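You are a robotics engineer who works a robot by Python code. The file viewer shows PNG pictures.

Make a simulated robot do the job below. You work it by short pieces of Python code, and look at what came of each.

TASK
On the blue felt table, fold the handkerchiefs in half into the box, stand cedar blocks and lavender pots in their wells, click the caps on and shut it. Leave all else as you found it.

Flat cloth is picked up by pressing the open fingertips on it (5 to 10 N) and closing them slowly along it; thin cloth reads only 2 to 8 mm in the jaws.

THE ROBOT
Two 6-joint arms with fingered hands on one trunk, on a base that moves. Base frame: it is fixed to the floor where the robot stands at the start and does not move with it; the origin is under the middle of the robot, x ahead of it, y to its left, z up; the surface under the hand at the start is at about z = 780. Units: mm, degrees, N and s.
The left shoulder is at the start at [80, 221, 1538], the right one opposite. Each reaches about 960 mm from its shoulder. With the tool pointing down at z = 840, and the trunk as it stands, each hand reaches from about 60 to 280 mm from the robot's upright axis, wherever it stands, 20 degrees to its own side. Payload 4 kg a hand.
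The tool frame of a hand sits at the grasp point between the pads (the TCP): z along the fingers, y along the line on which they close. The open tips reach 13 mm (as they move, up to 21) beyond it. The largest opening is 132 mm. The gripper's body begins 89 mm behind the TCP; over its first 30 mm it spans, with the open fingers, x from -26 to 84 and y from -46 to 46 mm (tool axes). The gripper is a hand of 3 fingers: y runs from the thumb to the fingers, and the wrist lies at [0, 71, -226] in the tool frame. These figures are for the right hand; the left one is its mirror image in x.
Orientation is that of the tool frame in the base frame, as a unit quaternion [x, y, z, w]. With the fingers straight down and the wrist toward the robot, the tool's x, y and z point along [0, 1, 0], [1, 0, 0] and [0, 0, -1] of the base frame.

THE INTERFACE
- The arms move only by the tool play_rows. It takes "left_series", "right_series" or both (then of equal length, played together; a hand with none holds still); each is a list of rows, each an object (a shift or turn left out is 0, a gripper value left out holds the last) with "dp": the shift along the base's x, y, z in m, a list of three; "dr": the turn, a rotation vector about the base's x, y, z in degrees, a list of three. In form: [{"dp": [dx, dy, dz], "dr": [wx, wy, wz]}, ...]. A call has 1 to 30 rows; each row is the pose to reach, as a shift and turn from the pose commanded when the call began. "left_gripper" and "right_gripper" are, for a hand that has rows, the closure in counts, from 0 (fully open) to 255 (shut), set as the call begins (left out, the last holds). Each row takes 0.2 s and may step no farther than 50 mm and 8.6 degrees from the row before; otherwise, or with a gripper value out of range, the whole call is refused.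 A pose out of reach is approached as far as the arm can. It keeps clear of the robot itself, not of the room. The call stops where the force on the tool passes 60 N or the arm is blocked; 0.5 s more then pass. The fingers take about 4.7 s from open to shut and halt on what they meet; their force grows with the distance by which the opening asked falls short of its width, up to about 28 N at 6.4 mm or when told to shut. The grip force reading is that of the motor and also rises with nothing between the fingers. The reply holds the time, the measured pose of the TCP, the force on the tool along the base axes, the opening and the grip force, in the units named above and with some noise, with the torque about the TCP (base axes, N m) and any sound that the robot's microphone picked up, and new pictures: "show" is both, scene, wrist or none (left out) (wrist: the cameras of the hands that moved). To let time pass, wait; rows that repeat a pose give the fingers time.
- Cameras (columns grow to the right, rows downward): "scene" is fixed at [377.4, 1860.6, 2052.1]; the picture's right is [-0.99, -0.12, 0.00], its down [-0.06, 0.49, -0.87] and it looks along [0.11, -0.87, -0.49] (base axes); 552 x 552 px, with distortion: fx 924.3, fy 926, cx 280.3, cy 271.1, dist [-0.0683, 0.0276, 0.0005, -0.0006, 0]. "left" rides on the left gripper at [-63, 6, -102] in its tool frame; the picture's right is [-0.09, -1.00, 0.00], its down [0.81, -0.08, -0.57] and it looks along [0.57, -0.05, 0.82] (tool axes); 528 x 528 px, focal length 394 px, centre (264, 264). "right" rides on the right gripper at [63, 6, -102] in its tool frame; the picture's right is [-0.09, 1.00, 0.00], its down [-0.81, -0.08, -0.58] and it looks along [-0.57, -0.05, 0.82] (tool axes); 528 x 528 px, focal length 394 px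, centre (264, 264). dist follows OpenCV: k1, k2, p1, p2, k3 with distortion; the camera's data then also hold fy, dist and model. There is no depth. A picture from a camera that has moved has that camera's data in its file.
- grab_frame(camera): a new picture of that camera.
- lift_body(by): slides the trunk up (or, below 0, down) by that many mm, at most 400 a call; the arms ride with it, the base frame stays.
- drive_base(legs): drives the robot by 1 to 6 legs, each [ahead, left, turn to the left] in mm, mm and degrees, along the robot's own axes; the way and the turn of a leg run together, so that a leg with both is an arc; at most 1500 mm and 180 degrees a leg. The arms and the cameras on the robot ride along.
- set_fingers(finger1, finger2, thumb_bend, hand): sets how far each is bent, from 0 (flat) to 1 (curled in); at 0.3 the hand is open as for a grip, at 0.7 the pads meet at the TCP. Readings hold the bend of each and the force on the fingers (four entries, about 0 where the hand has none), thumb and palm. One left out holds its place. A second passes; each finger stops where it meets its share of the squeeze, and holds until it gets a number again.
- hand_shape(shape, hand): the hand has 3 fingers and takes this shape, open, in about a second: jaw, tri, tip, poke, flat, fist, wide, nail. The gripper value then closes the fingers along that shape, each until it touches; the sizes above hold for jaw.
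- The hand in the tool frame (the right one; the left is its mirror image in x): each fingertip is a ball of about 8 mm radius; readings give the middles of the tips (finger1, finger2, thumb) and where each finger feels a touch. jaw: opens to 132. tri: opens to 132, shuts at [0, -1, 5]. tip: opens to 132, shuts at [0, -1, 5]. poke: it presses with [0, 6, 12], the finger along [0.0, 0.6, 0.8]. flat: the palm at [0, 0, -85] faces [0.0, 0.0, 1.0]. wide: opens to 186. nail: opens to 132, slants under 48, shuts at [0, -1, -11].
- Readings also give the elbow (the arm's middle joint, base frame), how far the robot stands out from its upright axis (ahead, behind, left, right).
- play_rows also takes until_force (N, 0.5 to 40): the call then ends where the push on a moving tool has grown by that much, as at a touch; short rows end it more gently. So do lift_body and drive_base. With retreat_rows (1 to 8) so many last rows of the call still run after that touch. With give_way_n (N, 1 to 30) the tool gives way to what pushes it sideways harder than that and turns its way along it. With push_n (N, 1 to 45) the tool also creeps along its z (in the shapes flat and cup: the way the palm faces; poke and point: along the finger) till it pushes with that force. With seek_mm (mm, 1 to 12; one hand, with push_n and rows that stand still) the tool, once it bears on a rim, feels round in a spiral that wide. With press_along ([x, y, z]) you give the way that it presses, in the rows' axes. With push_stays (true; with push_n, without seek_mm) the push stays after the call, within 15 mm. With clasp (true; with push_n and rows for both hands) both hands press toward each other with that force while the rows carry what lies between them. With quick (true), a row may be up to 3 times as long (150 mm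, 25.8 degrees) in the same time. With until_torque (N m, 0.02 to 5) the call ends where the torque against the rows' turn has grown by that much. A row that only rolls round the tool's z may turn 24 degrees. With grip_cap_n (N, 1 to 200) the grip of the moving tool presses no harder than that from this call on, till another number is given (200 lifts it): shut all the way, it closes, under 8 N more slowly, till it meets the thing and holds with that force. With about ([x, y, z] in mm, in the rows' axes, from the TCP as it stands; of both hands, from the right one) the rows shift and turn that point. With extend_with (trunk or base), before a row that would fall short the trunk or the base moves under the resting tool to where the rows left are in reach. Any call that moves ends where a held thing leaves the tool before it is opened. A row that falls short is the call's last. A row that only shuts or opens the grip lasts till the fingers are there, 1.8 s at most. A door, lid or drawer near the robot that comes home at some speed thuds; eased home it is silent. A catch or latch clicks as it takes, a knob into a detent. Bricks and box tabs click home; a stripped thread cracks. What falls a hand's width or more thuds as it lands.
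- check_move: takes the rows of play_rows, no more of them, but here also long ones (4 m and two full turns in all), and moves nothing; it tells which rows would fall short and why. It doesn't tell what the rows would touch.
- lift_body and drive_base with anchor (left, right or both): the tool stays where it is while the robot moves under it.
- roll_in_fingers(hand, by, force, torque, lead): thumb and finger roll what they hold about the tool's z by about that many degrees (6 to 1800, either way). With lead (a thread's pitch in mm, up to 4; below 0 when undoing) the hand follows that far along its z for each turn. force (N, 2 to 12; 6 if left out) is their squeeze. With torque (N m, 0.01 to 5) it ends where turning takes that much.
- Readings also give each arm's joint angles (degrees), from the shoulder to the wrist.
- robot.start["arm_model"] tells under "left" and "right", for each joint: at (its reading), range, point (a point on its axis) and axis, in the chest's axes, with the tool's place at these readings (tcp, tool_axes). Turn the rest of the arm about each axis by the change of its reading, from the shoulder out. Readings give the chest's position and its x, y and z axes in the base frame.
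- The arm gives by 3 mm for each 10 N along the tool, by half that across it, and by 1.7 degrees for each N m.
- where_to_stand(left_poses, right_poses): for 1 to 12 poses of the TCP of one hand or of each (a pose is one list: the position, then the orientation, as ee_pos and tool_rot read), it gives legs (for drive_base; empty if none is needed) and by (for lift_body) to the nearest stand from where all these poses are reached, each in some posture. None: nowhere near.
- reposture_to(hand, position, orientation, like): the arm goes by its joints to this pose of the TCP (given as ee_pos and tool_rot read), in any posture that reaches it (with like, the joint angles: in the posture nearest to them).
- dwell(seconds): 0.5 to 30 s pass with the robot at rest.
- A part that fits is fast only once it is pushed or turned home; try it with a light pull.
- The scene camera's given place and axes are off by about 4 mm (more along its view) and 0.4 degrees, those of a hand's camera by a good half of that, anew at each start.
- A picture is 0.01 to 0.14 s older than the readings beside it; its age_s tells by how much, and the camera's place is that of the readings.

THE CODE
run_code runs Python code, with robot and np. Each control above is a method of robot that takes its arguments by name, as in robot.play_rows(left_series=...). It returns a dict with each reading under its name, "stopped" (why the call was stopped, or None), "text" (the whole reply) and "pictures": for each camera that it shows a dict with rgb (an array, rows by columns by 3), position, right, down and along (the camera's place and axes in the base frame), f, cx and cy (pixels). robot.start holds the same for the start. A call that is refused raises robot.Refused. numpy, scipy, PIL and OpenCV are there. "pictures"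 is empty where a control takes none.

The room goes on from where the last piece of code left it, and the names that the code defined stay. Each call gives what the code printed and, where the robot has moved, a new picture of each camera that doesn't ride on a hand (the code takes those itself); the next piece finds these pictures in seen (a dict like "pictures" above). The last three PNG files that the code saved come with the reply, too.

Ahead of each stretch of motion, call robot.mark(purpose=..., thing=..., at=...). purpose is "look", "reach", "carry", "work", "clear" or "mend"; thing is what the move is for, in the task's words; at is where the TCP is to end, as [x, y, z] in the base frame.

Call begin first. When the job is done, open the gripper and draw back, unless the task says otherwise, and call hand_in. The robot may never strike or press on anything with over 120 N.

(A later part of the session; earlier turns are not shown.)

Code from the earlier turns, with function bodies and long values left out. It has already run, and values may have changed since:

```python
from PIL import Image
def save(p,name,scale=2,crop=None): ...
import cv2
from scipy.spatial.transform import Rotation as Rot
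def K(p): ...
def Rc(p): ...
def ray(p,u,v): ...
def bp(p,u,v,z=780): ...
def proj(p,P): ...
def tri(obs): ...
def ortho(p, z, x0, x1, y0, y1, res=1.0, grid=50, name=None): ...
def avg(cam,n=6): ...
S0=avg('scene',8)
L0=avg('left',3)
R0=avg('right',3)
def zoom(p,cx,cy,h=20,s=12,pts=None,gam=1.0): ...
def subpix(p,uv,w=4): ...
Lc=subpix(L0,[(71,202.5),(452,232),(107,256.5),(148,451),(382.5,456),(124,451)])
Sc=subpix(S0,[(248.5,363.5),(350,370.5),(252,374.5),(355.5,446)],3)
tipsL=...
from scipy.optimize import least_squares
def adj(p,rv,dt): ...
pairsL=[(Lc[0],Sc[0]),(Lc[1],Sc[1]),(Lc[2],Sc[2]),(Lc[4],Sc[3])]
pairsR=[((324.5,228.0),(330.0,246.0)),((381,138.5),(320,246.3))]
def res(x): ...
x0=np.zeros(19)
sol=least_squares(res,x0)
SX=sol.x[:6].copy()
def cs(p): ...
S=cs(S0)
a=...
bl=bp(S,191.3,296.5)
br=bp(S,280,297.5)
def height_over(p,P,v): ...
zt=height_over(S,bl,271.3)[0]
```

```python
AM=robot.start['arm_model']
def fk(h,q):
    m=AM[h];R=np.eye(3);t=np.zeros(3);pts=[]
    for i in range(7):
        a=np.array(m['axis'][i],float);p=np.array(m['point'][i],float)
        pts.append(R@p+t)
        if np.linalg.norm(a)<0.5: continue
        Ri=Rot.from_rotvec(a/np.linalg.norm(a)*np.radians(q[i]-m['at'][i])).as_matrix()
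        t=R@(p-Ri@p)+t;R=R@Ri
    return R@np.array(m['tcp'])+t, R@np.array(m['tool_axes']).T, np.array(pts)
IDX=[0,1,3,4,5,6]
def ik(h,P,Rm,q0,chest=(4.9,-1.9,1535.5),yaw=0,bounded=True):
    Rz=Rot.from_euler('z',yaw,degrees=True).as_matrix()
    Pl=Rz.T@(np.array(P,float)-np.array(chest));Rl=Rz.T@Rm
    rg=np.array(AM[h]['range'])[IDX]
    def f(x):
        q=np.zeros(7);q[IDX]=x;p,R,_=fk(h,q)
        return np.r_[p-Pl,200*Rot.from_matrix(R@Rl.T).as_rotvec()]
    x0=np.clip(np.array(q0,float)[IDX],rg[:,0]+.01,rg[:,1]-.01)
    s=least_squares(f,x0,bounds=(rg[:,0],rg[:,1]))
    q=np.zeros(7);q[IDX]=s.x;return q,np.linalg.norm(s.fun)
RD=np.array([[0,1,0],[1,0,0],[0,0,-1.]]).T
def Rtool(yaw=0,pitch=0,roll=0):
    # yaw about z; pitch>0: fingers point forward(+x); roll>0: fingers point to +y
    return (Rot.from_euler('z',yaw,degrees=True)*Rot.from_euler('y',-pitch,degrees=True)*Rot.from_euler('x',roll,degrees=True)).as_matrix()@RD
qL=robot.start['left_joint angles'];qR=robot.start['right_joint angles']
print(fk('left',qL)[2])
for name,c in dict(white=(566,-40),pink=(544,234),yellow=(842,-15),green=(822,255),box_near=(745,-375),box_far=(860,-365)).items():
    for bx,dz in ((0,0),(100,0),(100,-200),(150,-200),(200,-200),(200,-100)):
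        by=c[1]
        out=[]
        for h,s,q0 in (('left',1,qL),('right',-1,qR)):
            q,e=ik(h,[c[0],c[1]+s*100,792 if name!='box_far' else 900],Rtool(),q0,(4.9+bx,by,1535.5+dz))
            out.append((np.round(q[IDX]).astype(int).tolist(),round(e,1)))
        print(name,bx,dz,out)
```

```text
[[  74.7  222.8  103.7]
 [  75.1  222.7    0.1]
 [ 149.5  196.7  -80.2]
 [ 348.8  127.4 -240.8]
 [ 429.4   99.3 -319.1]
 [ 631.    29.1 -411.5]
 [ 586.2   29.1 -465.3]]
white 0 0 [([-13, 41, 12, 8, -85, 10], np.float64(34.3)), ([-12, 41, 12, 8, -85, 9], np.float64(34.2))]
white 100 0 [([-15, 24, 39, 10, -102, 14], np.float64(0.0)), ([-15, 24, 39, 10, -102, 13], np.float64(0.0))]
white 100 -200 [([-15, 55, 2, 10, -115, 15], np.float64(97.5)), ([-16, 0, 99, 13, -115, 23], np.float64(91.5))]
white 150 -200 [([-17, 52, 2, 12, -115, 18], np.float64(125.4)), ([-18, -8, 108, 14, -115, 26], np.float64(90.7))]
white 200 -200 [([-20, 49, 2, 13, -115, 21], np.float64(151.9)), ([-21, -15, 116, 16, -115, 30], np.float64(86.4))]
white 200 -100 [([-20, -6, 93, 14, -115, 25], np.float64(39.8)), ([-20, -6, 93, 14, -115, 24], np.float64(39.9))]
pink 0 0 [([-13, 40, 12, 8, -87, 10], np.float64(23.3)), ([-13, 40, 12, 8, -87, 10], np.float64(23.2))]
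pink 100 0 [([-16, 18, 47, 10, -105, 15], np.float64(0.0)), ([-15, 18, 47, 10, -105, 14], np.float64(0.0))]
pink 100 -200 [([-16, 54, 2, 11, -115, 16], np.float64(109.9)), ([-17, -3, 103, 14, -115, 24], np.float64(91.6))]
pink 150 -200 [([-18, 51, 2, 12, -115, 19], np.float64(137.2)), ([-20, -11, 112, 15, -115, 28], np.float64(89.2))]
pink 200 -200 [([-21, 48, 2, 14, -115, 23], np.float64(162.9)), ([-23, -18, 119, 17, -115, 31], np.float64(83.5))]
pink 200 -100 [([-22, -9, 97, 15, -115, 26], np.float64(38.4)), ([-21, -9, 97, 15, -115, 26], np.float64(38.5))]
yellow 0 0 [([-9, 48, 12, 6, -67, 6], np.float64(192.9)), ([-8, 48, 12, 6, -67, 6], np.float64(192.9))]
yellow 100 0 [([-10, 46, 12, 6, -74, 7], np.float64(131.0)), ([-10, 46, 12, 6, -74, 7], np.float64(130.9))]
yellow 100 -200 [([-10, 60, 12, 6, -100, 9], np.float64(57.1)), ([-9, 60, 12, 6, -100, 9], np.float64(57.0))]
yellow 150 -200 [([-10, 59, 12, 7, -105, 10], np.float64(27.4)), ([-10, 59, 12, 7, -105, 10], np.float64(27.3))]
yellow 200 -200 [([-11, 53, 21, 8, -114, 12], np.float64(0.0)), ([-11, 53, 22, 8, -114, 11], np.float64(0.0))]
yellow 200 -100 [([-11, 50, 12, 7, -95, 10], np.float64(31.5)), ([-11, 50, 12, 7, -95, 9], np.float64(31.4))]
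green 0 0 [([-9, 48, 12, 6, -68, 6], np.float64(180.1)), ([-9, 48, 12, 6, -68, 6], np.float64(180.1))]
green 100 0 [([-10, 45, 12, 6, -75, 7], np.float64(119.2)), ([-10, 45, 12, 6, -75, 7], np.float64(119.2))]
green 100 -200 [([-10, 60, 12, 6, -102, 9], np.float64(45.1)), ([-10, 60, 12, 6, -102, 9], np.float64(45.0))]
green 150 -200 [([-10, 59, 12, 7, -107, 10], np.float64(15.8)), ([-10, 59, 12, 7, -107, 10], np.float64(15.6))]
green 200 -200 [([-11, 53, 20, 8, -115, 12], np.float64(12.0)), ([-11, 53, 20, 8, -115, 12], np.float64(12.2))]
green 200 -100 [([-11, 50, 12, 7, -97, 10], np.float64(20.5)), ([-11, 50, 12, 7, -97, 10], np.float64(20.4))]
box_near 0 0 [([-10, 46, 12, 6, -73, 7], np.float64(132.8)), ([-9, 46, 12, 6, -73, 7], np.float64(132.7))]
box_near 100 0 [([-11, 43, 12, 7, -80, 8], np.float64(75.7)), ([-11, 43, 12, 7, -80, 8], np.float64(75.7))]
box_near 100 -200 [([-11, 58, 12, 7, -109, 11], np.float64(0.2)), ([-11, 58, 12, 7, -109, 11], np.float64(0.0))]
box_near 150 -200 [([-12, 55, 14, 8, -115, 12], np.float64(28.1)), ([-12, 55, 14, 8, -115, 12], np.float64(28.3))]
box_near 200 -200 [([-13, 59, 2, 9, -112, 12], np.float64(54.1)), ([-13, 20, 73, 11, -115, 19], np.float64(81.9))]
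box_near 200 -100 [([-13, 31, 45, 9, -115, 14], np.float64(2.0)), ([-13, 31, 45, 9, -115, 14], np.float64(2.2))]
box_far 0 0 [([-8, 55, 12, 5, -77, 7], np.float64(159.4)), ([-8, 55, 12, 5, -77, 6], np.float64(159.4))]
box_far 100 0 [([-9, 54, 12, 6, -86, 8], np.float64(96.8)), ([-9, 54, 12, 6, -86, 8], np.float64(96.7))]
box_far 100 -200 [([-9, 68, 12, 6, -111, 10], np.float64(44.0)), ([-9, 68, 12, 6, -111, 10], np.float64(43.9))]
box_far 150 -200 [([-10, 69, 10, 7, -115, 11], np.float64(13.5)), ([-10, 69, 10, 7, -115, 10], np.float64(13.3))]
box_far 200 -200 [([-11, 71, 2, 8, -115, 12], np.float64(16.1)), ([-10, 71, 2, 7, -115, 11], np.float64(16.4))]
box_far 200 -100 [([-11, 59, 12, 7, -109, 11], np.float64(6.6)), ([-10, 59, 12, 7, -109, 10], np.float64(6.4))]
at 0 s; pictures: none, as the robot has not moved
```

```python
def ik_all(h,P,Rm,chest,yaw=0,tol=1.0):
    sols=[]
    for q5 in(-120,-40,40,120):
      for q6 in(-50,50):
        for q7 in(-130,0,130):
            q,e=ik(h,P,Rm,[0,30,0,60,q5,q6,q7],chest,yaw)
            if e<tol and not any(np.abs(q-s).max()<3 for s in sols): sols.append(q)
    return sols
import time
t=time.time()
for name,c in dict(white=(566,-40),yellow=(842,-15)).items():
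    for bx,dz in ((0,-200),(50,-100),(50,-250),(100,-200)):
        for pitch in (0,):
            s=ik_all('left',[c[0],c[1]+100,792],Rtool(180,pitch),(4.9+bx,c[1],1535.5+dz))
            print(name,bx,dz,pitch,[np.round(q[IDX]).astype(int).tolist() for q in s])
print(time.time()-t)
print(robot.where_to_stand(left_poses=[[842,85,792,0.707,0.707,0,0]],right_poses=[[842,-115,792,0.707,0.707,0,0]])['text'])
print(robot.where_to_stand(left_poses=[[842,85,792,0.707,-0.707,0,0]],right_poses=[[842,-115,792,0.707,-0.707,0,0]])['text'])
```

```text
white 0 -200 0 [[-16, 8, 96, -12, -66, -163]]
white 50 -100 0 [[-19, 1, 88, -15, -52, -156]]
white 50 -250 0 [[-19, 3, 111, -12, -76, -163]]
white 100 -200 0 [[-21, -6, 112, -14, -69, -158]]
yellow 0 -200 0 []
yellow 50 -100 0 []
yellow 50 -250 0 [[-11, 50, 36, -9, -47, -165]]
yellow 100 -200 0 [[-12, 38, 50, -10, -49, -164]]
7.879331111907959
legs: None
by: None
legs: [[150.0, 0.0, 0.0]]
by: -400.0
at 0 s; pictures: scene
```

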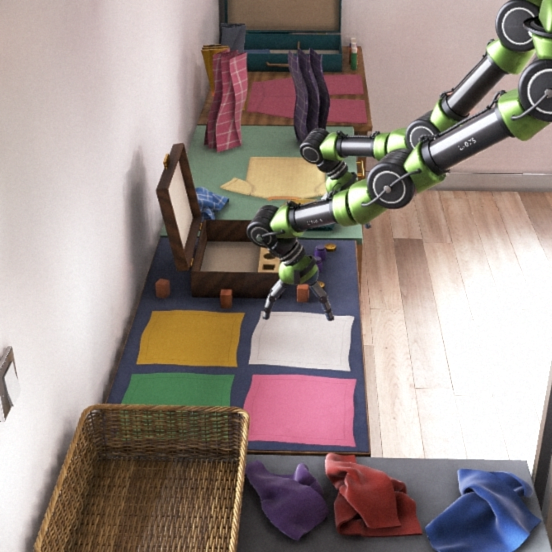

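```python
for z in (740,760,780): print(z,bp(S,527,461,z),bp(S,372,458,z),bp(S,551,540,z))
print('basket rim', [ (z,bp(S,248,409,z),bp(S,85,406,z)) for z in (880,900,920,950)])
a=zoom(L0,460,290,130,4,gam=0.7); Image.fromarray(a).save('l.png')
save(S0,'s.png',4,(330,270,552,552))
a=zoom(L0,150,470,100,5,gam=0.7); Image.fromarray(a).save('r.png')
for uv in [(527,175),(527,190),(505,225),(470,330),(440,405)]:
    print(uv,[bp(L0,*uv,z).round() for z in (0,200,400,600)])
```

```text
740 [ 47.6 312.  740. ] [375.5 338.  740. ] [ 25.5 537.3 740. ]
760 [ 52.7 335.6 760. ] [375.5 361.2 760. ] [ 30.8 557.5 760. ]
780 [ 57.8 359.2 780. ] [375.6 384.4 780. ] [ 36.2 577.6 780. ]
basket rim [(880, array([632.7, 379. , 880. ]), array([967.3, 408.8, 880. ])), (900, array([628.4, 404.3, 900. ]), array([957.3, 433.6, 900. ])), (920, array([624. , 429.6, 920. ]), array([947.2, 458.4, 920. ])), (950, array([617.6, 467.5, 950. ]), array([932.2, 495.5, 950. ]))]
(527, 175) [array([-165.,  309.,    0.]), array([-17., 239., 200.]), array([131., 170., 400.]), array([279., 101., 600.])]
(527, 190) [array([-185.,  350.,    0.]), array([-33., 273., 200.]), array([119., 195., 400.]), array([271., 118., 600.])]
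(505, 225) [array([-174.,  461.,    0.]), array([-24., 362., 200.]), array([126., 262., 400.]), array([275., 162., 600.])]
(470, 330) [array([-239.,  880.,    0.]), array([-76., 696., 200.]), array([ 87., 512., 400.]), array([249., 329., 600.])]
(440, 405) [array([-285., 1309.,   -0.]), array([-113., 1040.,  200.]), array([ 59., 770., 400.]), array([231., 500., 600.])]
at 0 s; pictures: l.png, s.png, r.png
```

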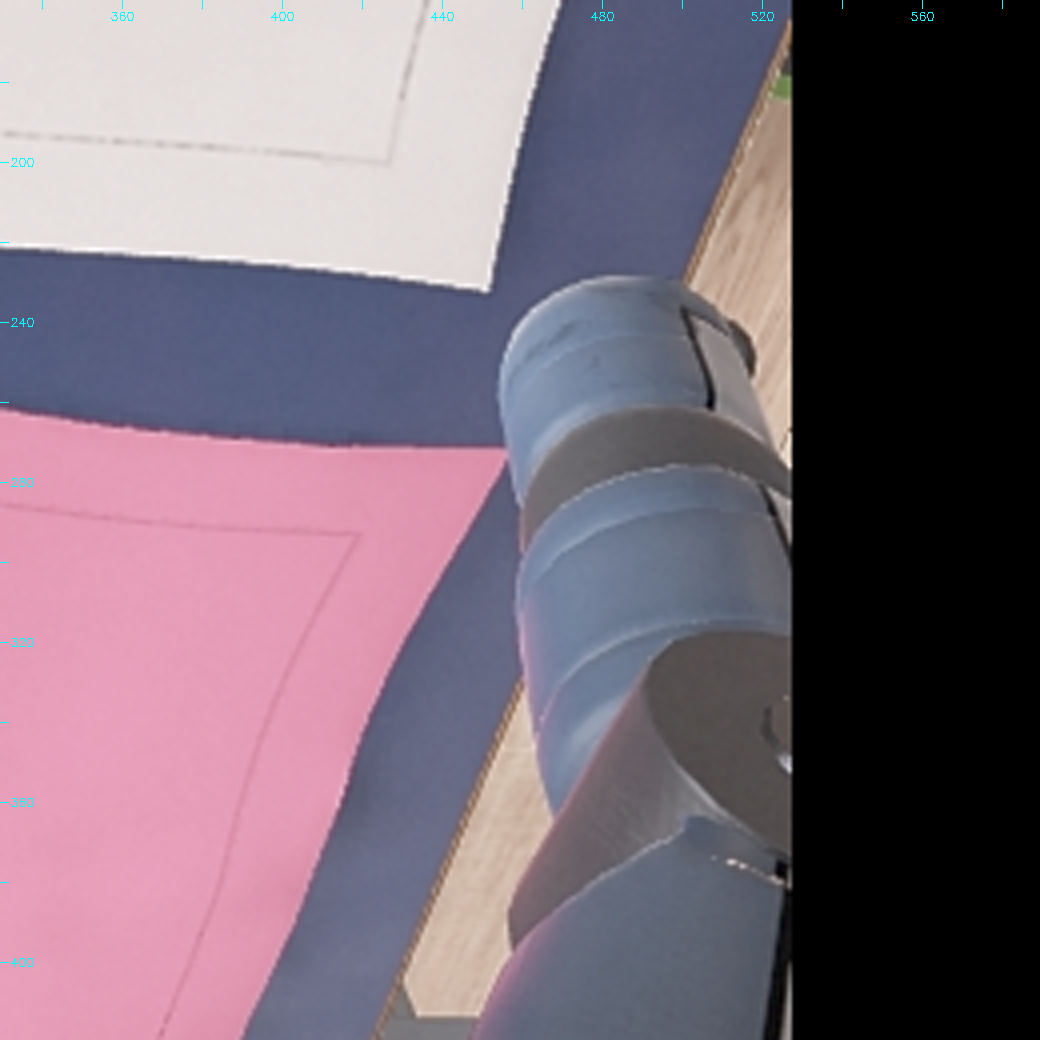

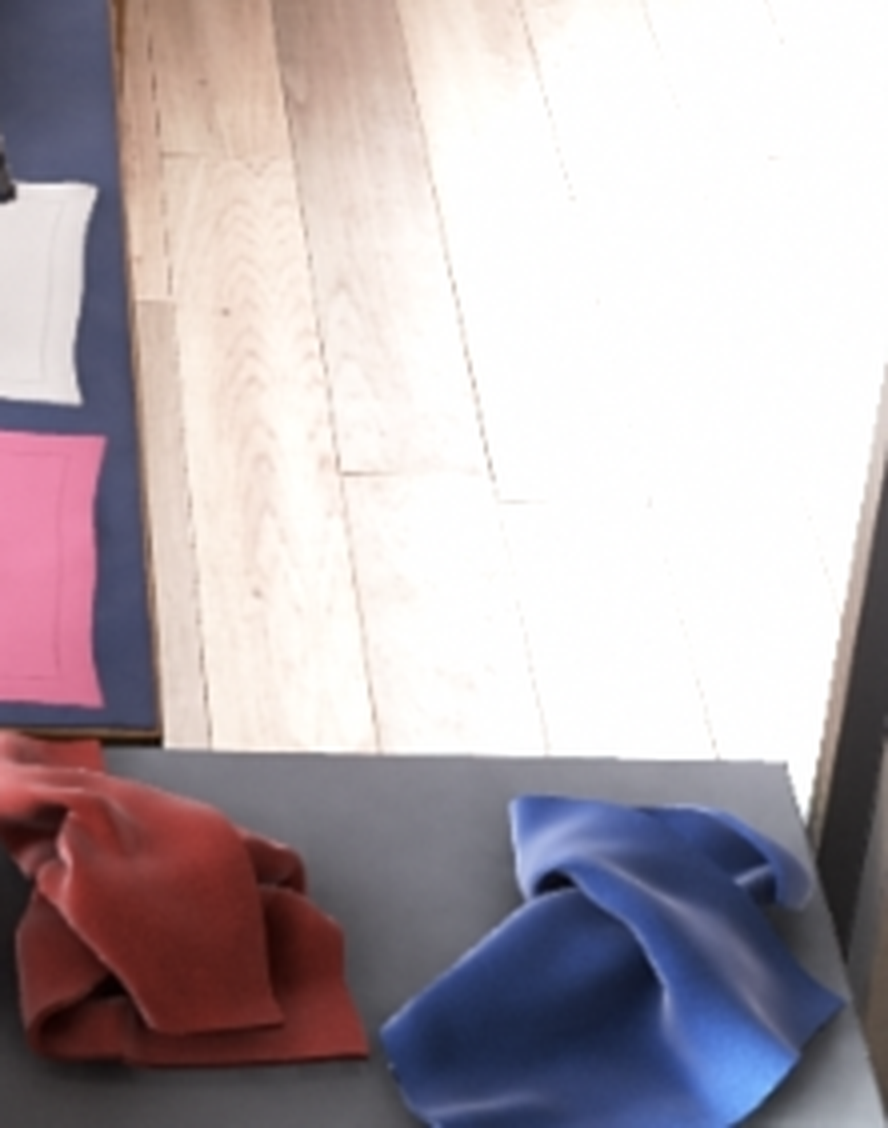

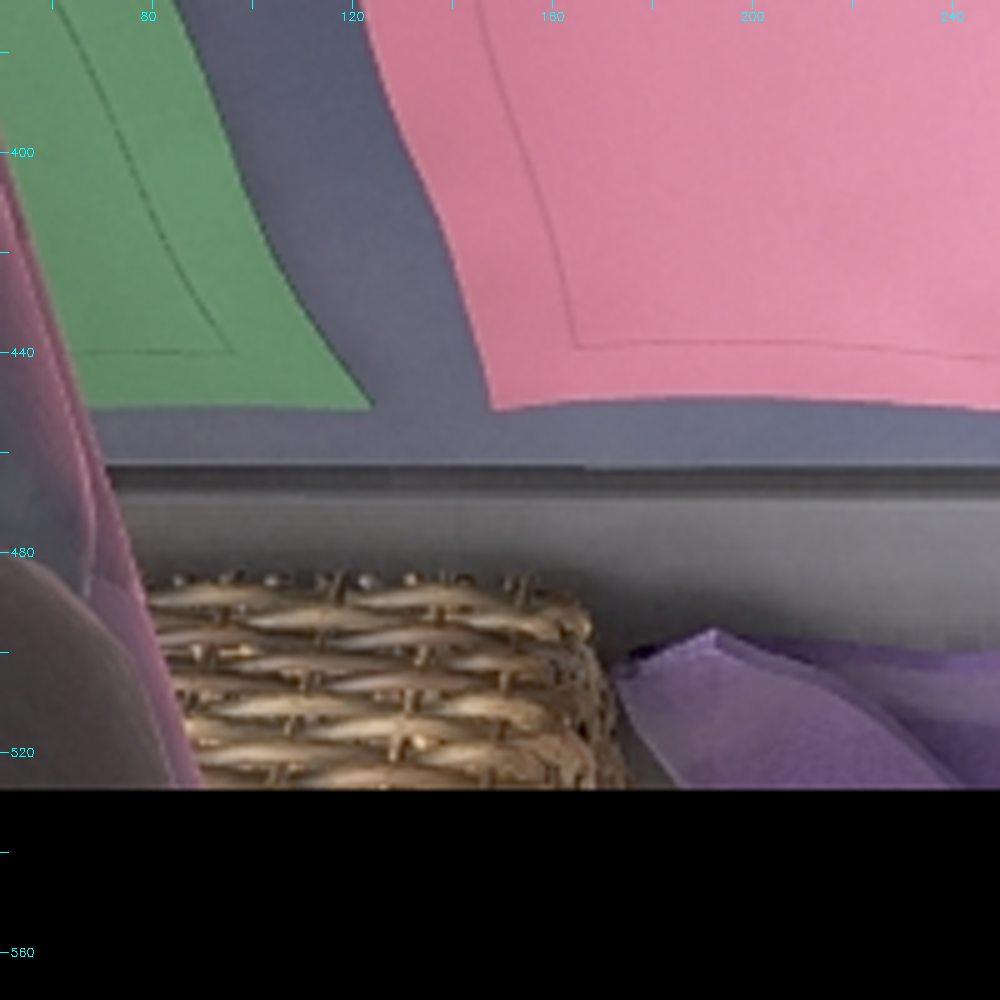

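```python
from scipy.interpolate import CubicSpline, PchipInterpolator
ST=dict(robot.start)
def upd(r):
    for k,v in r.items():
        if k not in('pictures',): ST[k]=v
    return r
def pose(h): return np.array(ST[h+'_ee_pos'],float),Rot.from_quat(ST[h+'_tool_rot']).as_matrix()
def ypr(h):
    R=pose(h)[1]@RD.T
    a=Rot.from_matrix(R).as_euler('ZYX',degrees=True); y=a[0]
    return y,-a[1],a[2]
def RT(yaw=0,pitch=0,roll=0):
    # flipped hand: yaw is the turn of the pinch line from base x; pitch>0 fingers point ahead; roll>0 fingers point left
    return (Rot.from_euler('z',yaw,degrees=True)*Rot.from_euler('y',-pitch,degrees=True)*Rot.from_euler('x',roll,degrees=True)*Rot.from_euler('z',180,degrees=True)).as_matrix()@RD
def cur6(h):
    R=pose(h)[1]@(Rot.from_euler('z',180,degrees=True).as_matrix()@RD).T
    a=Rot.from_matrix(R).as_euler('ZYX',degrees=True)
    return np.r_[pose(h)[0],a[0],-a[1],a[2]]
def path(start,wps,n,ease=True,ts=None):
    W=np.array([start]+[list(w) for w in wps],float)
    if ts is None:
        d=np.maximum(np.linalg.norm(np.diff(W[:,:3],axis=0),axis=1),5*np.linalg.norm(np.diff(W[:,3:],axis=0),axis=1))+1e-3
        ts=np.r_[0,np.cumsum(d)]
    ts=np.array(ts,float);ts=ts/ts[-1]
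    s=np.arange(1,n+1)/n
    if ease: s=0.6*s+0.4*(0.5-0.5*np.cos(np.pi*s))
    if len(W)==2: return W[0]+np.outer(s,W[1]-W[0])
    return PchipInterpolator(ts,W)(s)
def rows_of(h,traj,ref=None):
    p0,R0_=pose(h) if ref is None else (np.array(ref[:3]),RT(*ref[3:]))
    return [dict(dp=[float(x) for x in (t[:3]-p0)/1000],dr=[float(x) for x in np.degrees(Rot.from_matrix(RT(*t[3:])@R0_.T).as_rotvec())]) for t in traj]
def chest():
    c=np.array(ST['chest position'],float);c[2]-=2;return c,ST['robot x, y, heading'][2]
def sim(h,traj,q0=None,ch=None,yaw=None,verbose=True,step=1):
    q=np.array(ST[h+'_joint angles'] if q0 is None else q0,float)
    if ch is None: ch,yaw=chest()
    out=[]
    for t in traj:
        q,e=ik(h,t[:3],RT(*t[3:]),q,ch,yaw or 0);out.append(np.r_[q[IDX],e])
    out=np.array(out)
    if verbose: print(h);print(np.c_[np.array(traj),out][::step].round().astype(int))
    return q,out
def show(r=None):
    print('stopped:',ST['stopped'],'t',ST['time_s'],'base',ST['robot x, y, heading'],'chest',ST['chest position'])
    for h in('left','right'):
        print(h,cur6(h),'F',ST[h+'_ft_force'],'w',ST[h+'_gripper_width'],'gf',ST[h+'_gripper_force'],'ff',ST[h+'_finger forces'],'\n   tips',ST[h+'_fingertips'],'q',ST[h+'_joint angles'])
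    if r is not None:
        ks=set(robot.start.keys())
        print([l for l in r['text'].split('\n') if l.split(':')[0] not in ks])
print(cur6('left'),cur6('right'))
sl=cur6('left');sl[3]=180 if abs(sl[3])>170 else sl[3]
sr=cur6('right');sr[3]=-180
tl=path(sl,[(575,70,990,90,0,0)],12,ease=False);tr=path(sr,[(540,-385,980,-90,0,0)],12,ease=False)
ql,_=sim('left',tl);qr,_=sim('right',tr)
tl2=path(tl[-1],[(566,45,1085,0,0,0)],13,ease=False);tr2=path(tr[-1],[(563,-125,1085,0,0,0)],13,ease=False)
sim('left',tl2,ql);sim('right',tr2,qr)
print(robot.check_move(left_series=rows_of('left',tl),right_series=rows_of('right',tr))['text'])
```

```text
[ 567.4   26.6  896.6 -180.     0.1   -0.1] [ 499.2 -462.6  897.1  180.    -0.    -0.2]
left
[[ 568   30  904  172    0    0  -20   45   23    8 -107   12    0]
 [ 569   34  912  165    0    0  -20   43   28    4 -111    5    0]
 [ 569   37  920  158    0    0  -21   41   33   -1 -114   -2    0]
 [ 570   41  928  150    0    0  -21   40   34   -6 -115   -9    3]
 [ 571   45  936  142    0    0  -22   41   35  -11 -115  -17    7]
 [ 571   48  943  135    0    0  -22   40   37  -16 -115  -25   11]
 [ 572   52  951  128    0    0  -22   38   42  -21 -115  -34   14]
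 [ 572   56  959  120    0    0  -23   34   50  -26 -115  -43   13]
 [ 573   59  967  112    0    0  -23   31   57  -30 -115  -51    9]
 [ 574   63  974  105    0    0  -24   29   63  -34 -115  -60    1]
 [ 574   66  982   98    0    0  -24   27   67  -37 -113  -67    0]
 [ 575   70  990   90    0    0  -24   26   71  -39 -110  -75    0]]
right
[[ 503 -456  904 -172    0    0   24   28   52  -22 -114  -35    0]
 [ 506 -450  911 -165    0    0   23   27   55  -26 -114  -42    0]
 [ 509 -443  918 -158    0    0   21   25   59  -29 -113  -49    0]
 [ 513 -437  925 -150    0    0   20   24   62  -32 -111  -55    0]
 [ 516 -430  932 -142    0    0   18   23   66  -34 -110  -62    0]
 [ 520 -424  939 -135    0    0   17   21   69  -37 -108  -68    0]
 [ 523 -417  945 -128    0    0   16   20   72  -38 -105  -75    0]
 [ 526 -411  952 -120    0    0   15   18   75  -39 -103  -81    0]
 [ 530 -404  959 -112    0    0   14   17   78  -40 -100  -87    0]
 [ 533 -398  966 -105    0    0   13   16   81  -40  -97  -93    0]
 [ 537 -391  973  -98    0    0   12   15   84  -40  -94  -99    0]
 [ 540 -385  980  -90    0    0   11   14   87  -39  -91 -105    0]]
left
[[ 574   68  997   83    0    0  -24   24   74  -40 -108  -82    0]
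 [ 574   66 1005   76    0    0  -25   23   77  -41 -105  -88    0]
 [ 573   64 1012   69    0    0  -25   22   80  -41 -102  -94    0]
 [ 572   62 1019   62    0    0  -26   21   83  -41 -100 -101    0]
 [ 572   60 1027   55    0    0  -26   19   86  -40  -97 -107    0]
 [ 571   58 1034   48    0    0  -26   18   89  -38  -94 -113    0]
 [ 570   57 1041   42    0    0  -26   17   92  -36  -91 -119    0]
 [ 569   55 1048   35    0    0  -25   17   94  -34  -89 -126    0]
 [ 569   53 1056   28    0    0  -25   16   96  -31  -86 -132    0]
 [ 568   51 1063   21    0    0  -25   15   99  -27  -84 -139    0]
 [ 567   49 1070   14    0    0  -24   15  101  -24  -83 -146    0]
 [ 567   47 1078    7    0    0  -23   14  102  -19  -82 -153    0]
 [ 566   45 1085    0    0    0  -23   14  104  -15  -81 -160    0]]
right
[[ 542 -365  988  -83    0    0    9   12   90  -38  -89 -110    0]
 [ 544 -345  996  -76    0    0    7   11   93  -37  -88 -115    0]
 [ 545 -325 1004  -69    0    0    5   10   96  -35  -87 -120    0]
 [ 547 -305 1012  -62    0    0    3    9   98  -34  -85 -124    0]
 [ 549 -285 1020  -55    0    0    1    8  100  -32  -84 -129    0]
 [ 551 -265 1028  -48    0    0   -1    8  102  -30  -83 -134    0]
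 [ 552 -245 1037  -42    0    0   -3    8  104  -27  -82 -139    0]
 [ 554 -225 1045  -35    0    0   -5    8  105  -24  -81 -144    0]
 [ 556 -205 1053  -28    0    0   -7    8  107  -22  -81 -149    0]
 [ 558 -185 1061  -21    0    0   -9    8  108  -19  -80 -153    0]
 [ 559 -165 1069  -14    0    0  -10    9  108  -15  -80 -158    0]
 [ 561 -145 1077   -7    0    0  -12   10  109  -12  -80 -163    0]
 [ 563 -125 1085    0    0    0  -13   11  109   -8  -80 -168    0]]
left hand would fall short: row 4, 5, 6, 7, 8, 9, 10, 11, 12 (row 4: joint 5 at its end (1 is at the shoulder); short by 5.0 mm and 3.0 degrees; another posture of the arm reaches the last pose; with extend_with the robot looks for a place from which the rows are in reach)
left fingertips at the last pose, as now bent (base frame): [[561.0, -3.0, 987.0], [585.0, -3.0, 987.0], [573.0, 146.0, 988.0]]
right fingertips at the last pose, as now bent (base frame): [[527.0, -310.0, 976.0], [551.0, -310.0, 976.0], [539.0, -459.0, 977.0]]
at 0 s; pictures: scene
```

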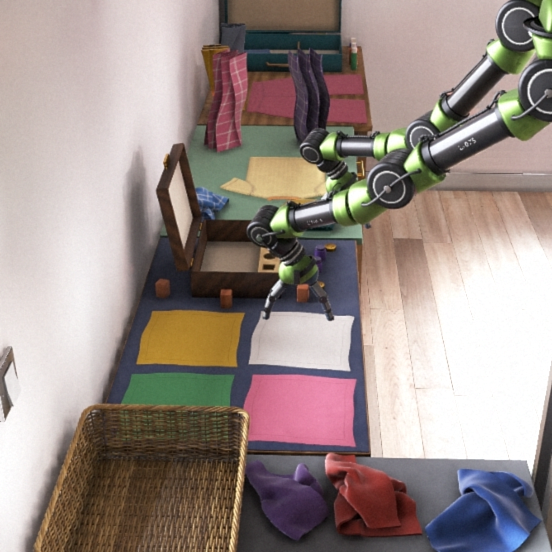

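```python
tl=path(sl,[(572,60,905,135,0,0),(575,70,945,90,0,0)],12,ease=False,ts=[0,1,2]);tr=path(sr,[(560,-385,990,-90,0,0)],12,ease=False)
c=robot.check_move(left_series=rows_of('left',tl),right_series=rows_of('right',tr))['text'];print(c)
if 'short' not in c:
    robot.mark(purpose='reach',thing='white handkerchief',at=[566,45,795])
    r=upd(robot.play_rows(left_series=rows_of('left',tl),right_series=rows_of('right',tr),left_gripper=50,right_gripper=50));show(r)
    L1=avg('left',3);R1=avg('right',4);S1=cs(avg('scene',6))
    save(L1,'l.png');save(R1,'r.png');Image.fromarray(zoom(S1,260,250,110,5,gam=0.8)).save('s.png')
```

```text
every row is in reach
left fingertips at the last pose, as now bent (base frame): [[561.0, -3.0, 942.0], [585.0, -3.0, 942.0], [573.0, 146.0, 943.0]]
right fingertips at the last pose, as now bent (base frame): [[547.0, -310.0, 986.0], [571.0, -310.0, 986.0], [559.0, -459.0, 987.0]]
stopped: None t 3.8 base [0.7, -3.0, -0.2] chest [4.4, -1.4, 1537.5]
left [573.3  71.4 946.4  90.2  -0.2   0.2] F [-0.6, 0.8, 0.2] w 106.1 gf 0.1 ff [0.0, 0.0, 0.0, 0.1, 0.0, 0.1] 
   tips [[-11.8, 61.5, 5.4], [12.3, 60.9, 5.0], [-0.4, -61.5, 4.0]] q [-24.0, 25.5, 0.0, 63.9, -37.1, -104.7, -70.6]
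right [ 559.1 -384.1  991.7  -90.    -0.     0.1] F [-0.4, 0.3, 0.5] w 107.2 gf 0.0 ff [0.1, 0.0, 0.0, 0.0, 0.1, 0.1] 
   tips [[11.7, 61.2, 5.1], [-12.1, 61.6, 4.5], [-0.5, -62.4, 4.1]] q [10.9, 16.2, 0.0, 85.3, -39.2, -91.7, -105.5]
["left joints allow a turn about the tool's z of: [100.0, -20.0]", "right joints allow a turn about the tool's z of: [40.0, -60.0]"]
at 4 s; pictures: scene, l.png, r.png, s.png
```

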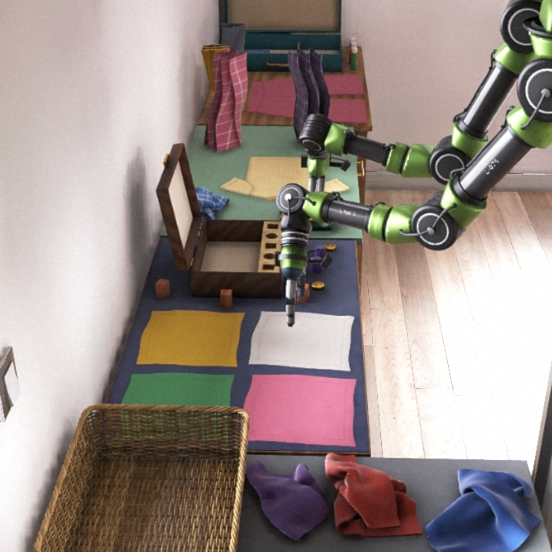

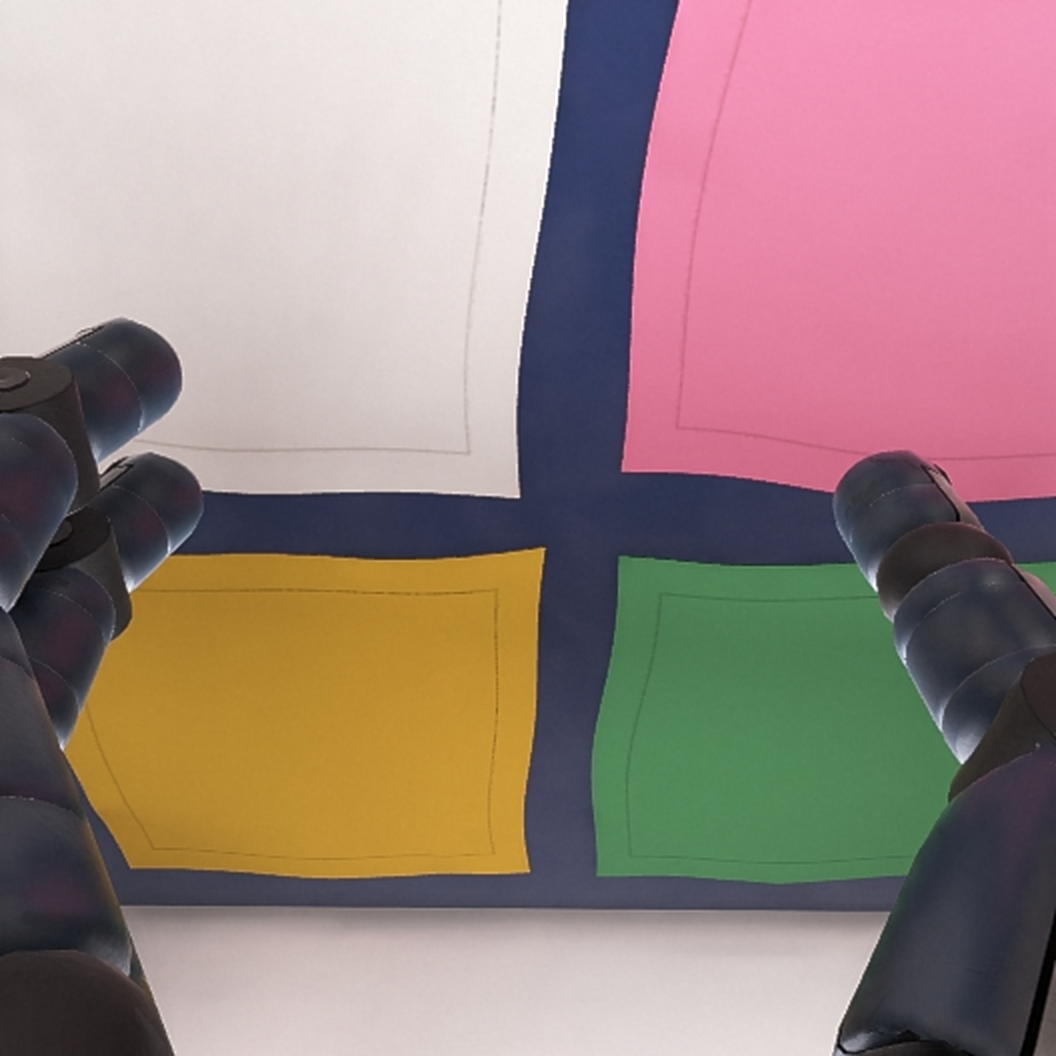

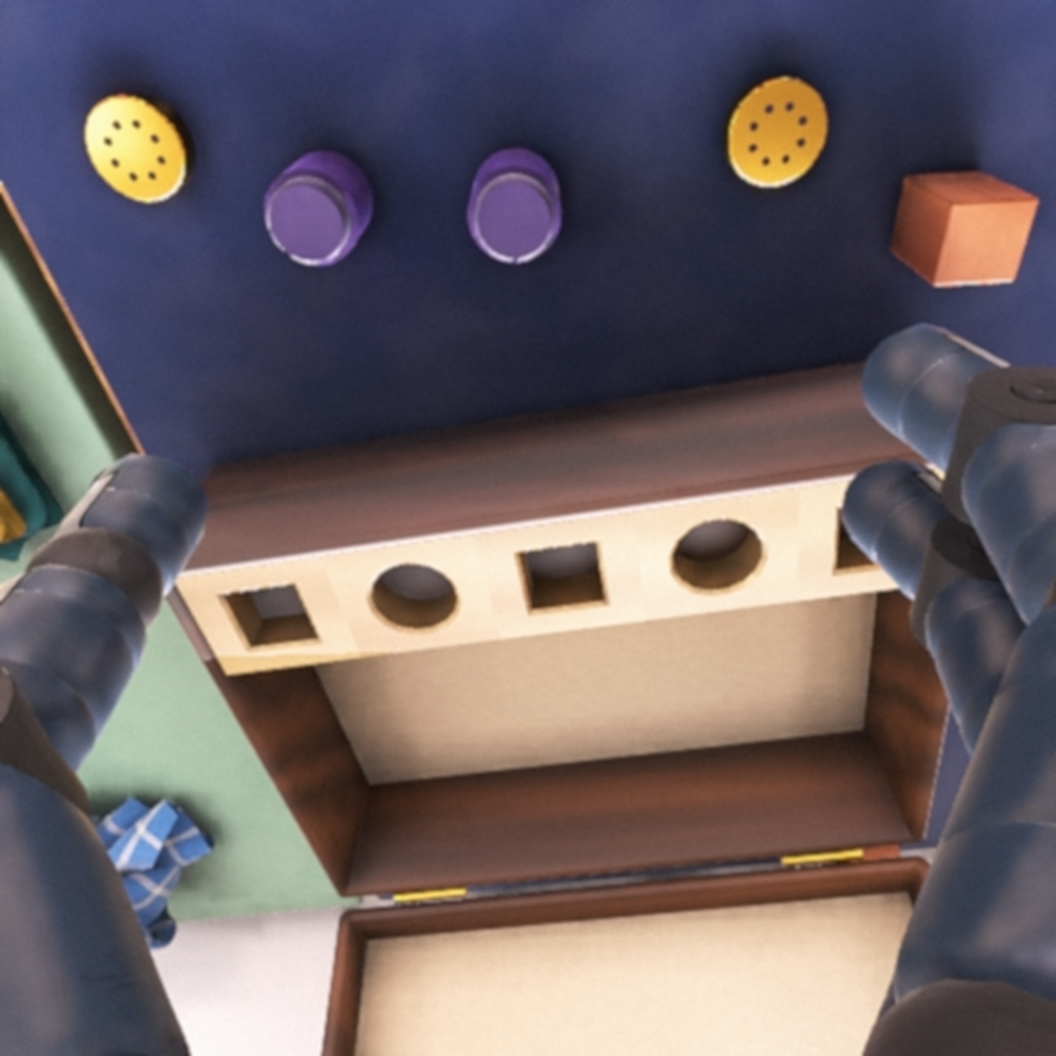

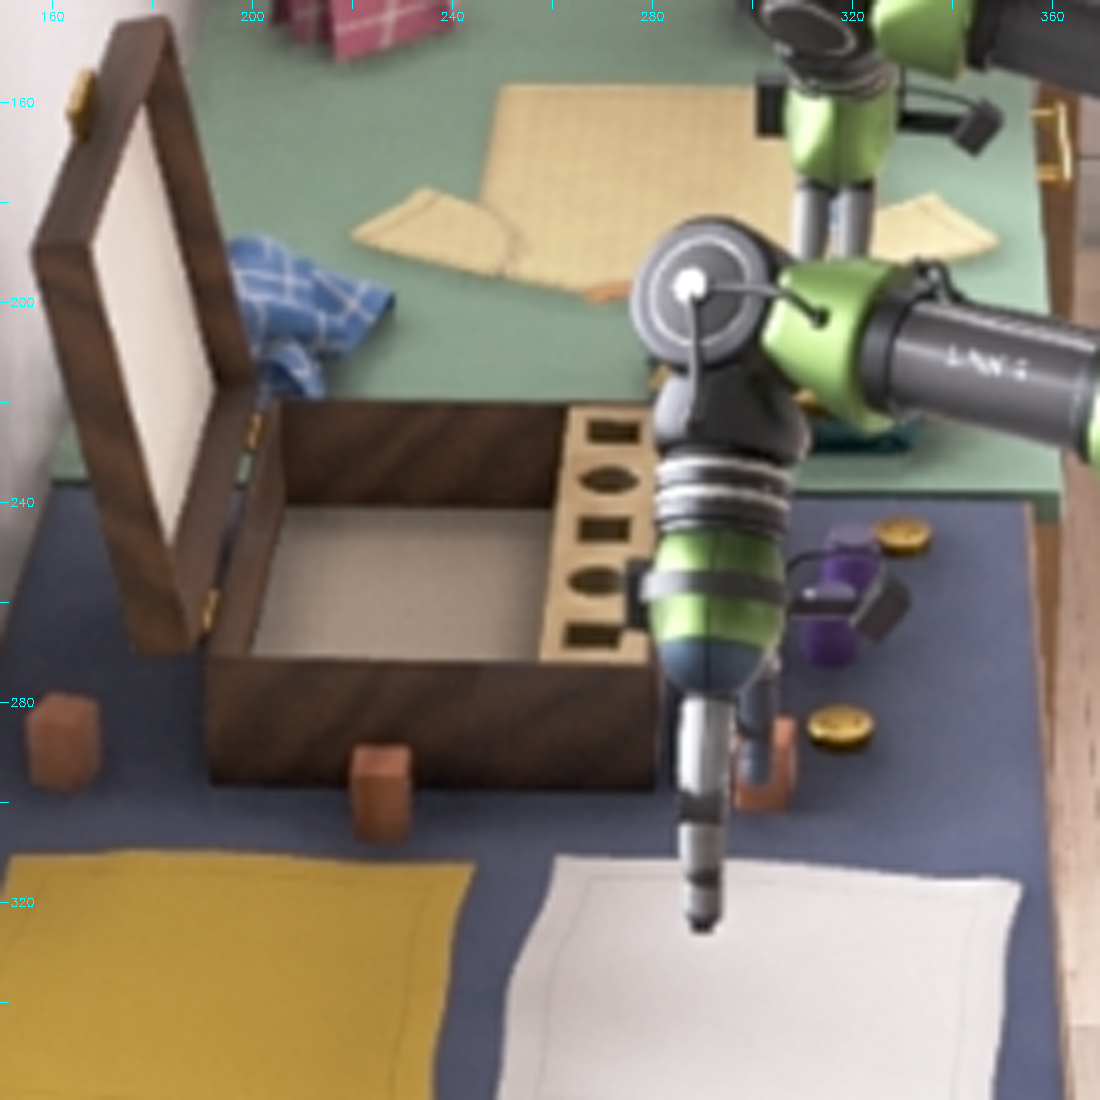

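```python
def h2(*a): return [(x-0.5)/2 for x in a]
def z5(x,y): return (150+x/5-0.5,140+y/5-0.5)
prs={'well1':(h2(270,615),z5(613,431)),'well2':(h2(414,597),z5(608,480)),'well3':(h2(562,576),z5(603,529)),'well4':(h2(717,555),z5(597,581)),
'shelf far right':(h2(226,675),z5(569,406)),'floor far right':(h2(369,785),z5(285,507)),'rim far right':(h2(340,896),z5(274,399)),'rim far left':(h2(922,843),z5(205,657)),
'cap1':(h2(135,149),z5(903,533)),'cap2':(h2(777,132),z5(840,724)),'pot1':(h2(308,222),z5(851,537)),'lid hinge right':(h2(343,911),z5(254,382))}
for k,(a,b) in prs.items(): print(k,tri([(R1,*a),(S1,*b)]))
print('cap1',tri([(R1,*h2(135,149)),(R0,324.5,228)]),'pot1',tri([(R1,*h2(308,222)),(R0,381,138.5)]))
for n,a,b in [('white',h2(520,498),Lc[0]),('pink',h2(622,472),Lc[2])]: print(n,tri([(L1,*a),(L0,*b)]))
ortho(R1,853,600,950,-560,-180,0.35,20,'r.png')
ortho(L1,780,450,1020,-200,420,0.6,50,'l.png')
Image.fromarray(zoom(R1,300,275,110,5,gam=1.3)).save('s.png')
```

```text
well1 (array([ 697.6, -501.6,  853. ]), [array([-0.2,  0.6]), array([0.1, 0.1])])
well2 (array([ 693. , -441.6,  852.8]), [array([ 0. , -0.1]), array([-0.1, -0. ])])
well3 (array([ 687.9, -382.3,  853. ]), [array([-0. ,  0.1]), array([-0.,  0.])])
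well4 (array([ 683.3, -322.5,  852.8]), [array([-0.1,  0.2]), array([0., 0.])])
shelf far right (array([ 727.3, -528.8,  854.5]), [array([ 0., -0.]), array([-0., -0.])])
floor far right (array([ 895.6, -513.8,  786.3]), [array([ 0., -0.]), array([-0., -0.])])
rim far right (array([ 900.3, -519.4,  854.7]), [array([ 0.2, -0.4]), array([-0.1, -0.2])])
rim far left (array([ 876.5, -210.2,  856.6]), [array([-0. , -0.1]), array([-0., -0.])])
cap1 (array([ 531.9, -521.5,  786.6]), [array([-0.6, -2.1]), array([-0.5, -0.1])])
cap2 (array([ 548.1, -295.1,  788.1]), [array([ 0. , -0.5]), array([-0.2, -0. ])])
pot1 (array([ 556.4, -458.1,  815.9]), [array([-0.1, -0.6]), array([-0.2, -0. ])])
lid hinge right (array([ 910.9, -520.4,  861. ]), [array([-1.1,  2.8]), array([0.3, 1. ])])
cap1 (array([ 530.1, -514.4,  801.6]), [array([-0.6, -2.1]), array([2.3, 0. ])]) pot1 (array([ 557.3, -462.2,  806.7]), [array([-2.5, -2.1]), array([ 3.4, -3.2])])
white (array([678. ,  77.7, 787.4]), [array([ 0. , -0.1]), array([-0.1,  0. ])])
pink (array([663.2, 116. , 785.7]), [array([ 0. , -0.1]), array([-0.1,  0. ])])
at 4 s; pictures: r.png, l.png, s.png
```

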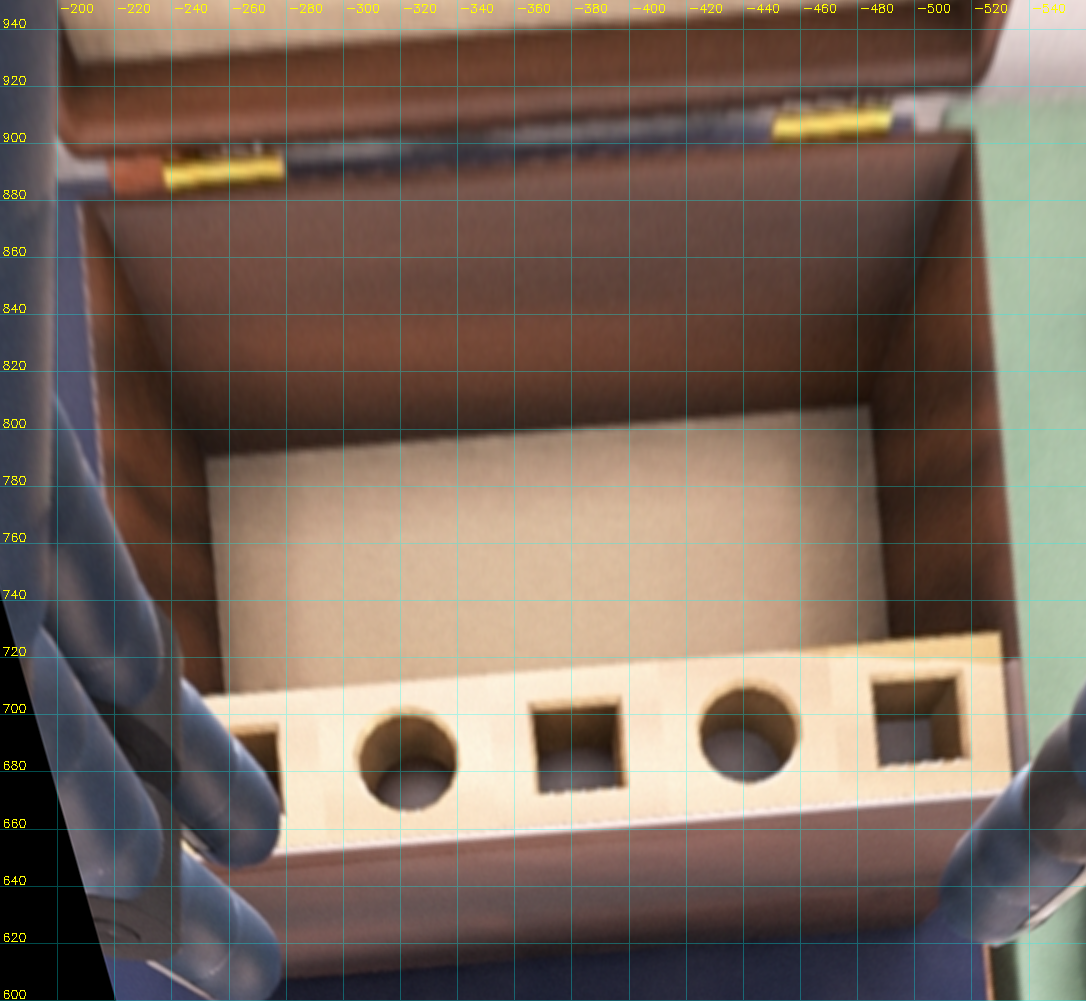

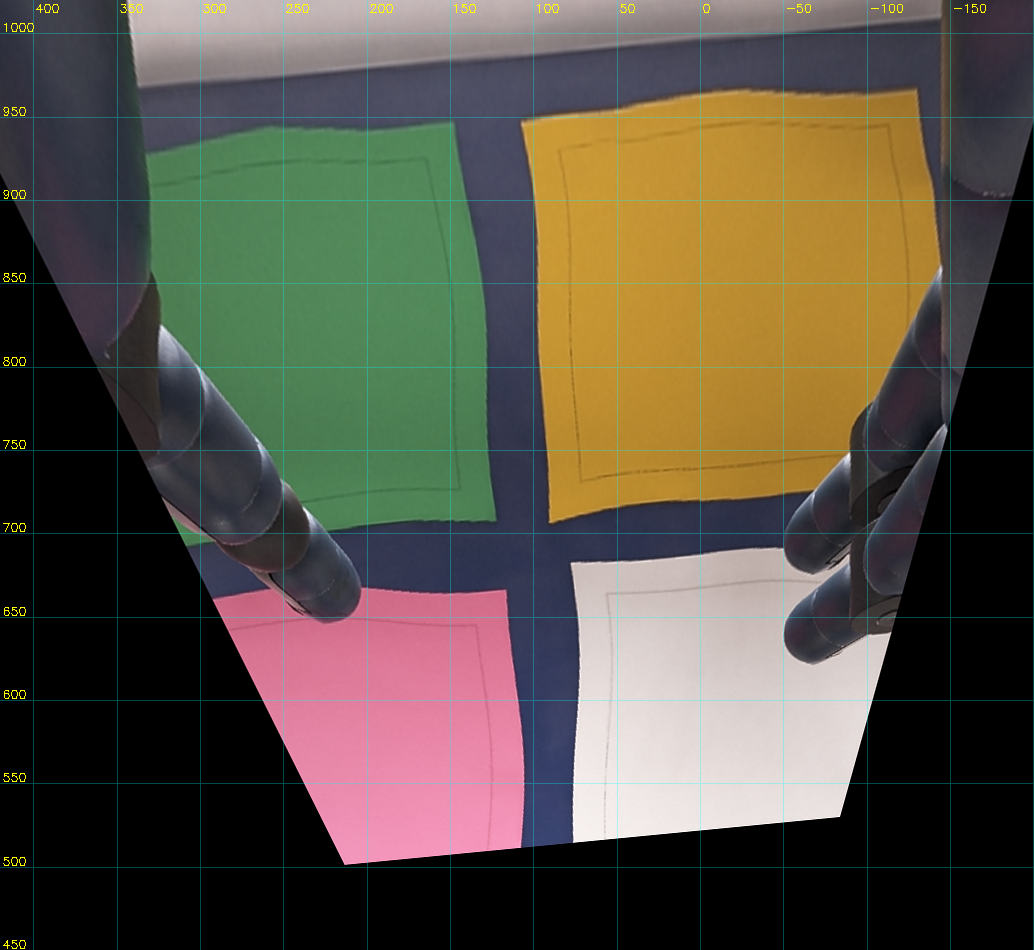

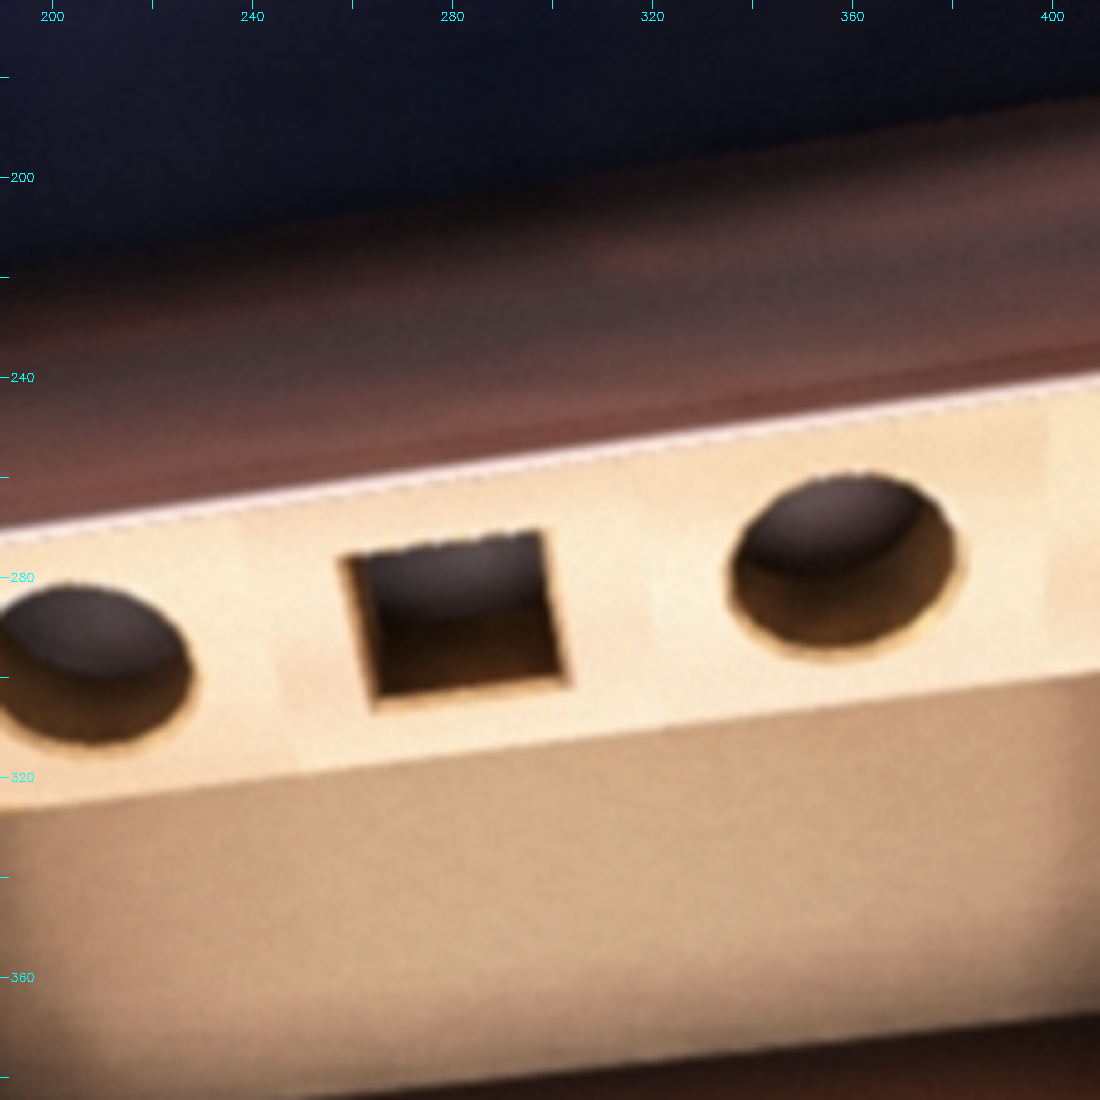

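```python
tl=path(cur6('left'),[(566,45,1085,-1,0,0)],13,ease=False);tr=path(cur6('right'),[(563,-125,1085,-1,0,0)],13,ease=False)
c=robot.check_move(left_series=rows_of('left',tl),right_series=rows_of('right',tr))['text'];print(c)
if 'short' not in c:
    r=upd(robot.play_rows(left_series=rows_of('left',tl),right_series=rows_of('right',tr),left_gripper=165,right_gripper=165));show(r)
    L2=avg('left',3);R2=avg('right',4);S2=cs(avg('scene',6))
    save(L2,'l.png');save(R2,'r.png');Image.fromarray(zoom(S2,280,200,110,5,gam=0.8)).save('s.png')
```

```text
every row is in reach
left fingertips at the last pose, as now bent (base frame): [[505.0, 58.0, 1080.0], [504.0, 34.0, 1080.0], [627.0, 44.0, 1082.0]]
right fingertips at the last pose, as now bent (base frame): [[501.0, -136.0, 1080.0], [502.0, -112.0, 1080.0], [625.0, -126.0, 1081.0]]
stopped: None t 7.9 base [0.7, -3.0, -0.2] chest [3.6, -0.4, 1537.5]
left [ 564.9   45.1 1085.2   -1.1   -0.1    0.1] F [0.1, 1.6, 0.4] w 47.0 gf 0.0 ff [0.0, 0.0, 0.1, 0.0, 0.1, 0.0] 
   tips [[-12.1, 32.6, 6.6], [12.1, 31.9, 6.4], [-0.3, -32.4, 4.3]] q [-23.0, 14.1, 0.0, 104.3, -14.1, -80.7, -160.7]
right [ 562.4 -124.7 1084.2   -1.1    0.1    0.2] F [-0.2, 0.0, -0.1] w 47.0 gf 0.1 ff [0.0, 0.1, 0.0, 0.1, 0.0, 0.1] 
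   tips [[11.7, 30.7, 5.1], [-11.5, 31.0, 5.3], [-0.5, -31.6, 4.2]] q [-13.4, 10.2, 0.0, 109.4, -9.3, -80.4, -167.1]
["left joints allow a turn about the tool's z of: [10.0, -70.0]", "right joints allow a turn about the tool's z of: [80.0, 0.0]"]
at 8 s; pictures: scene, l.png, r.png, s.png
```

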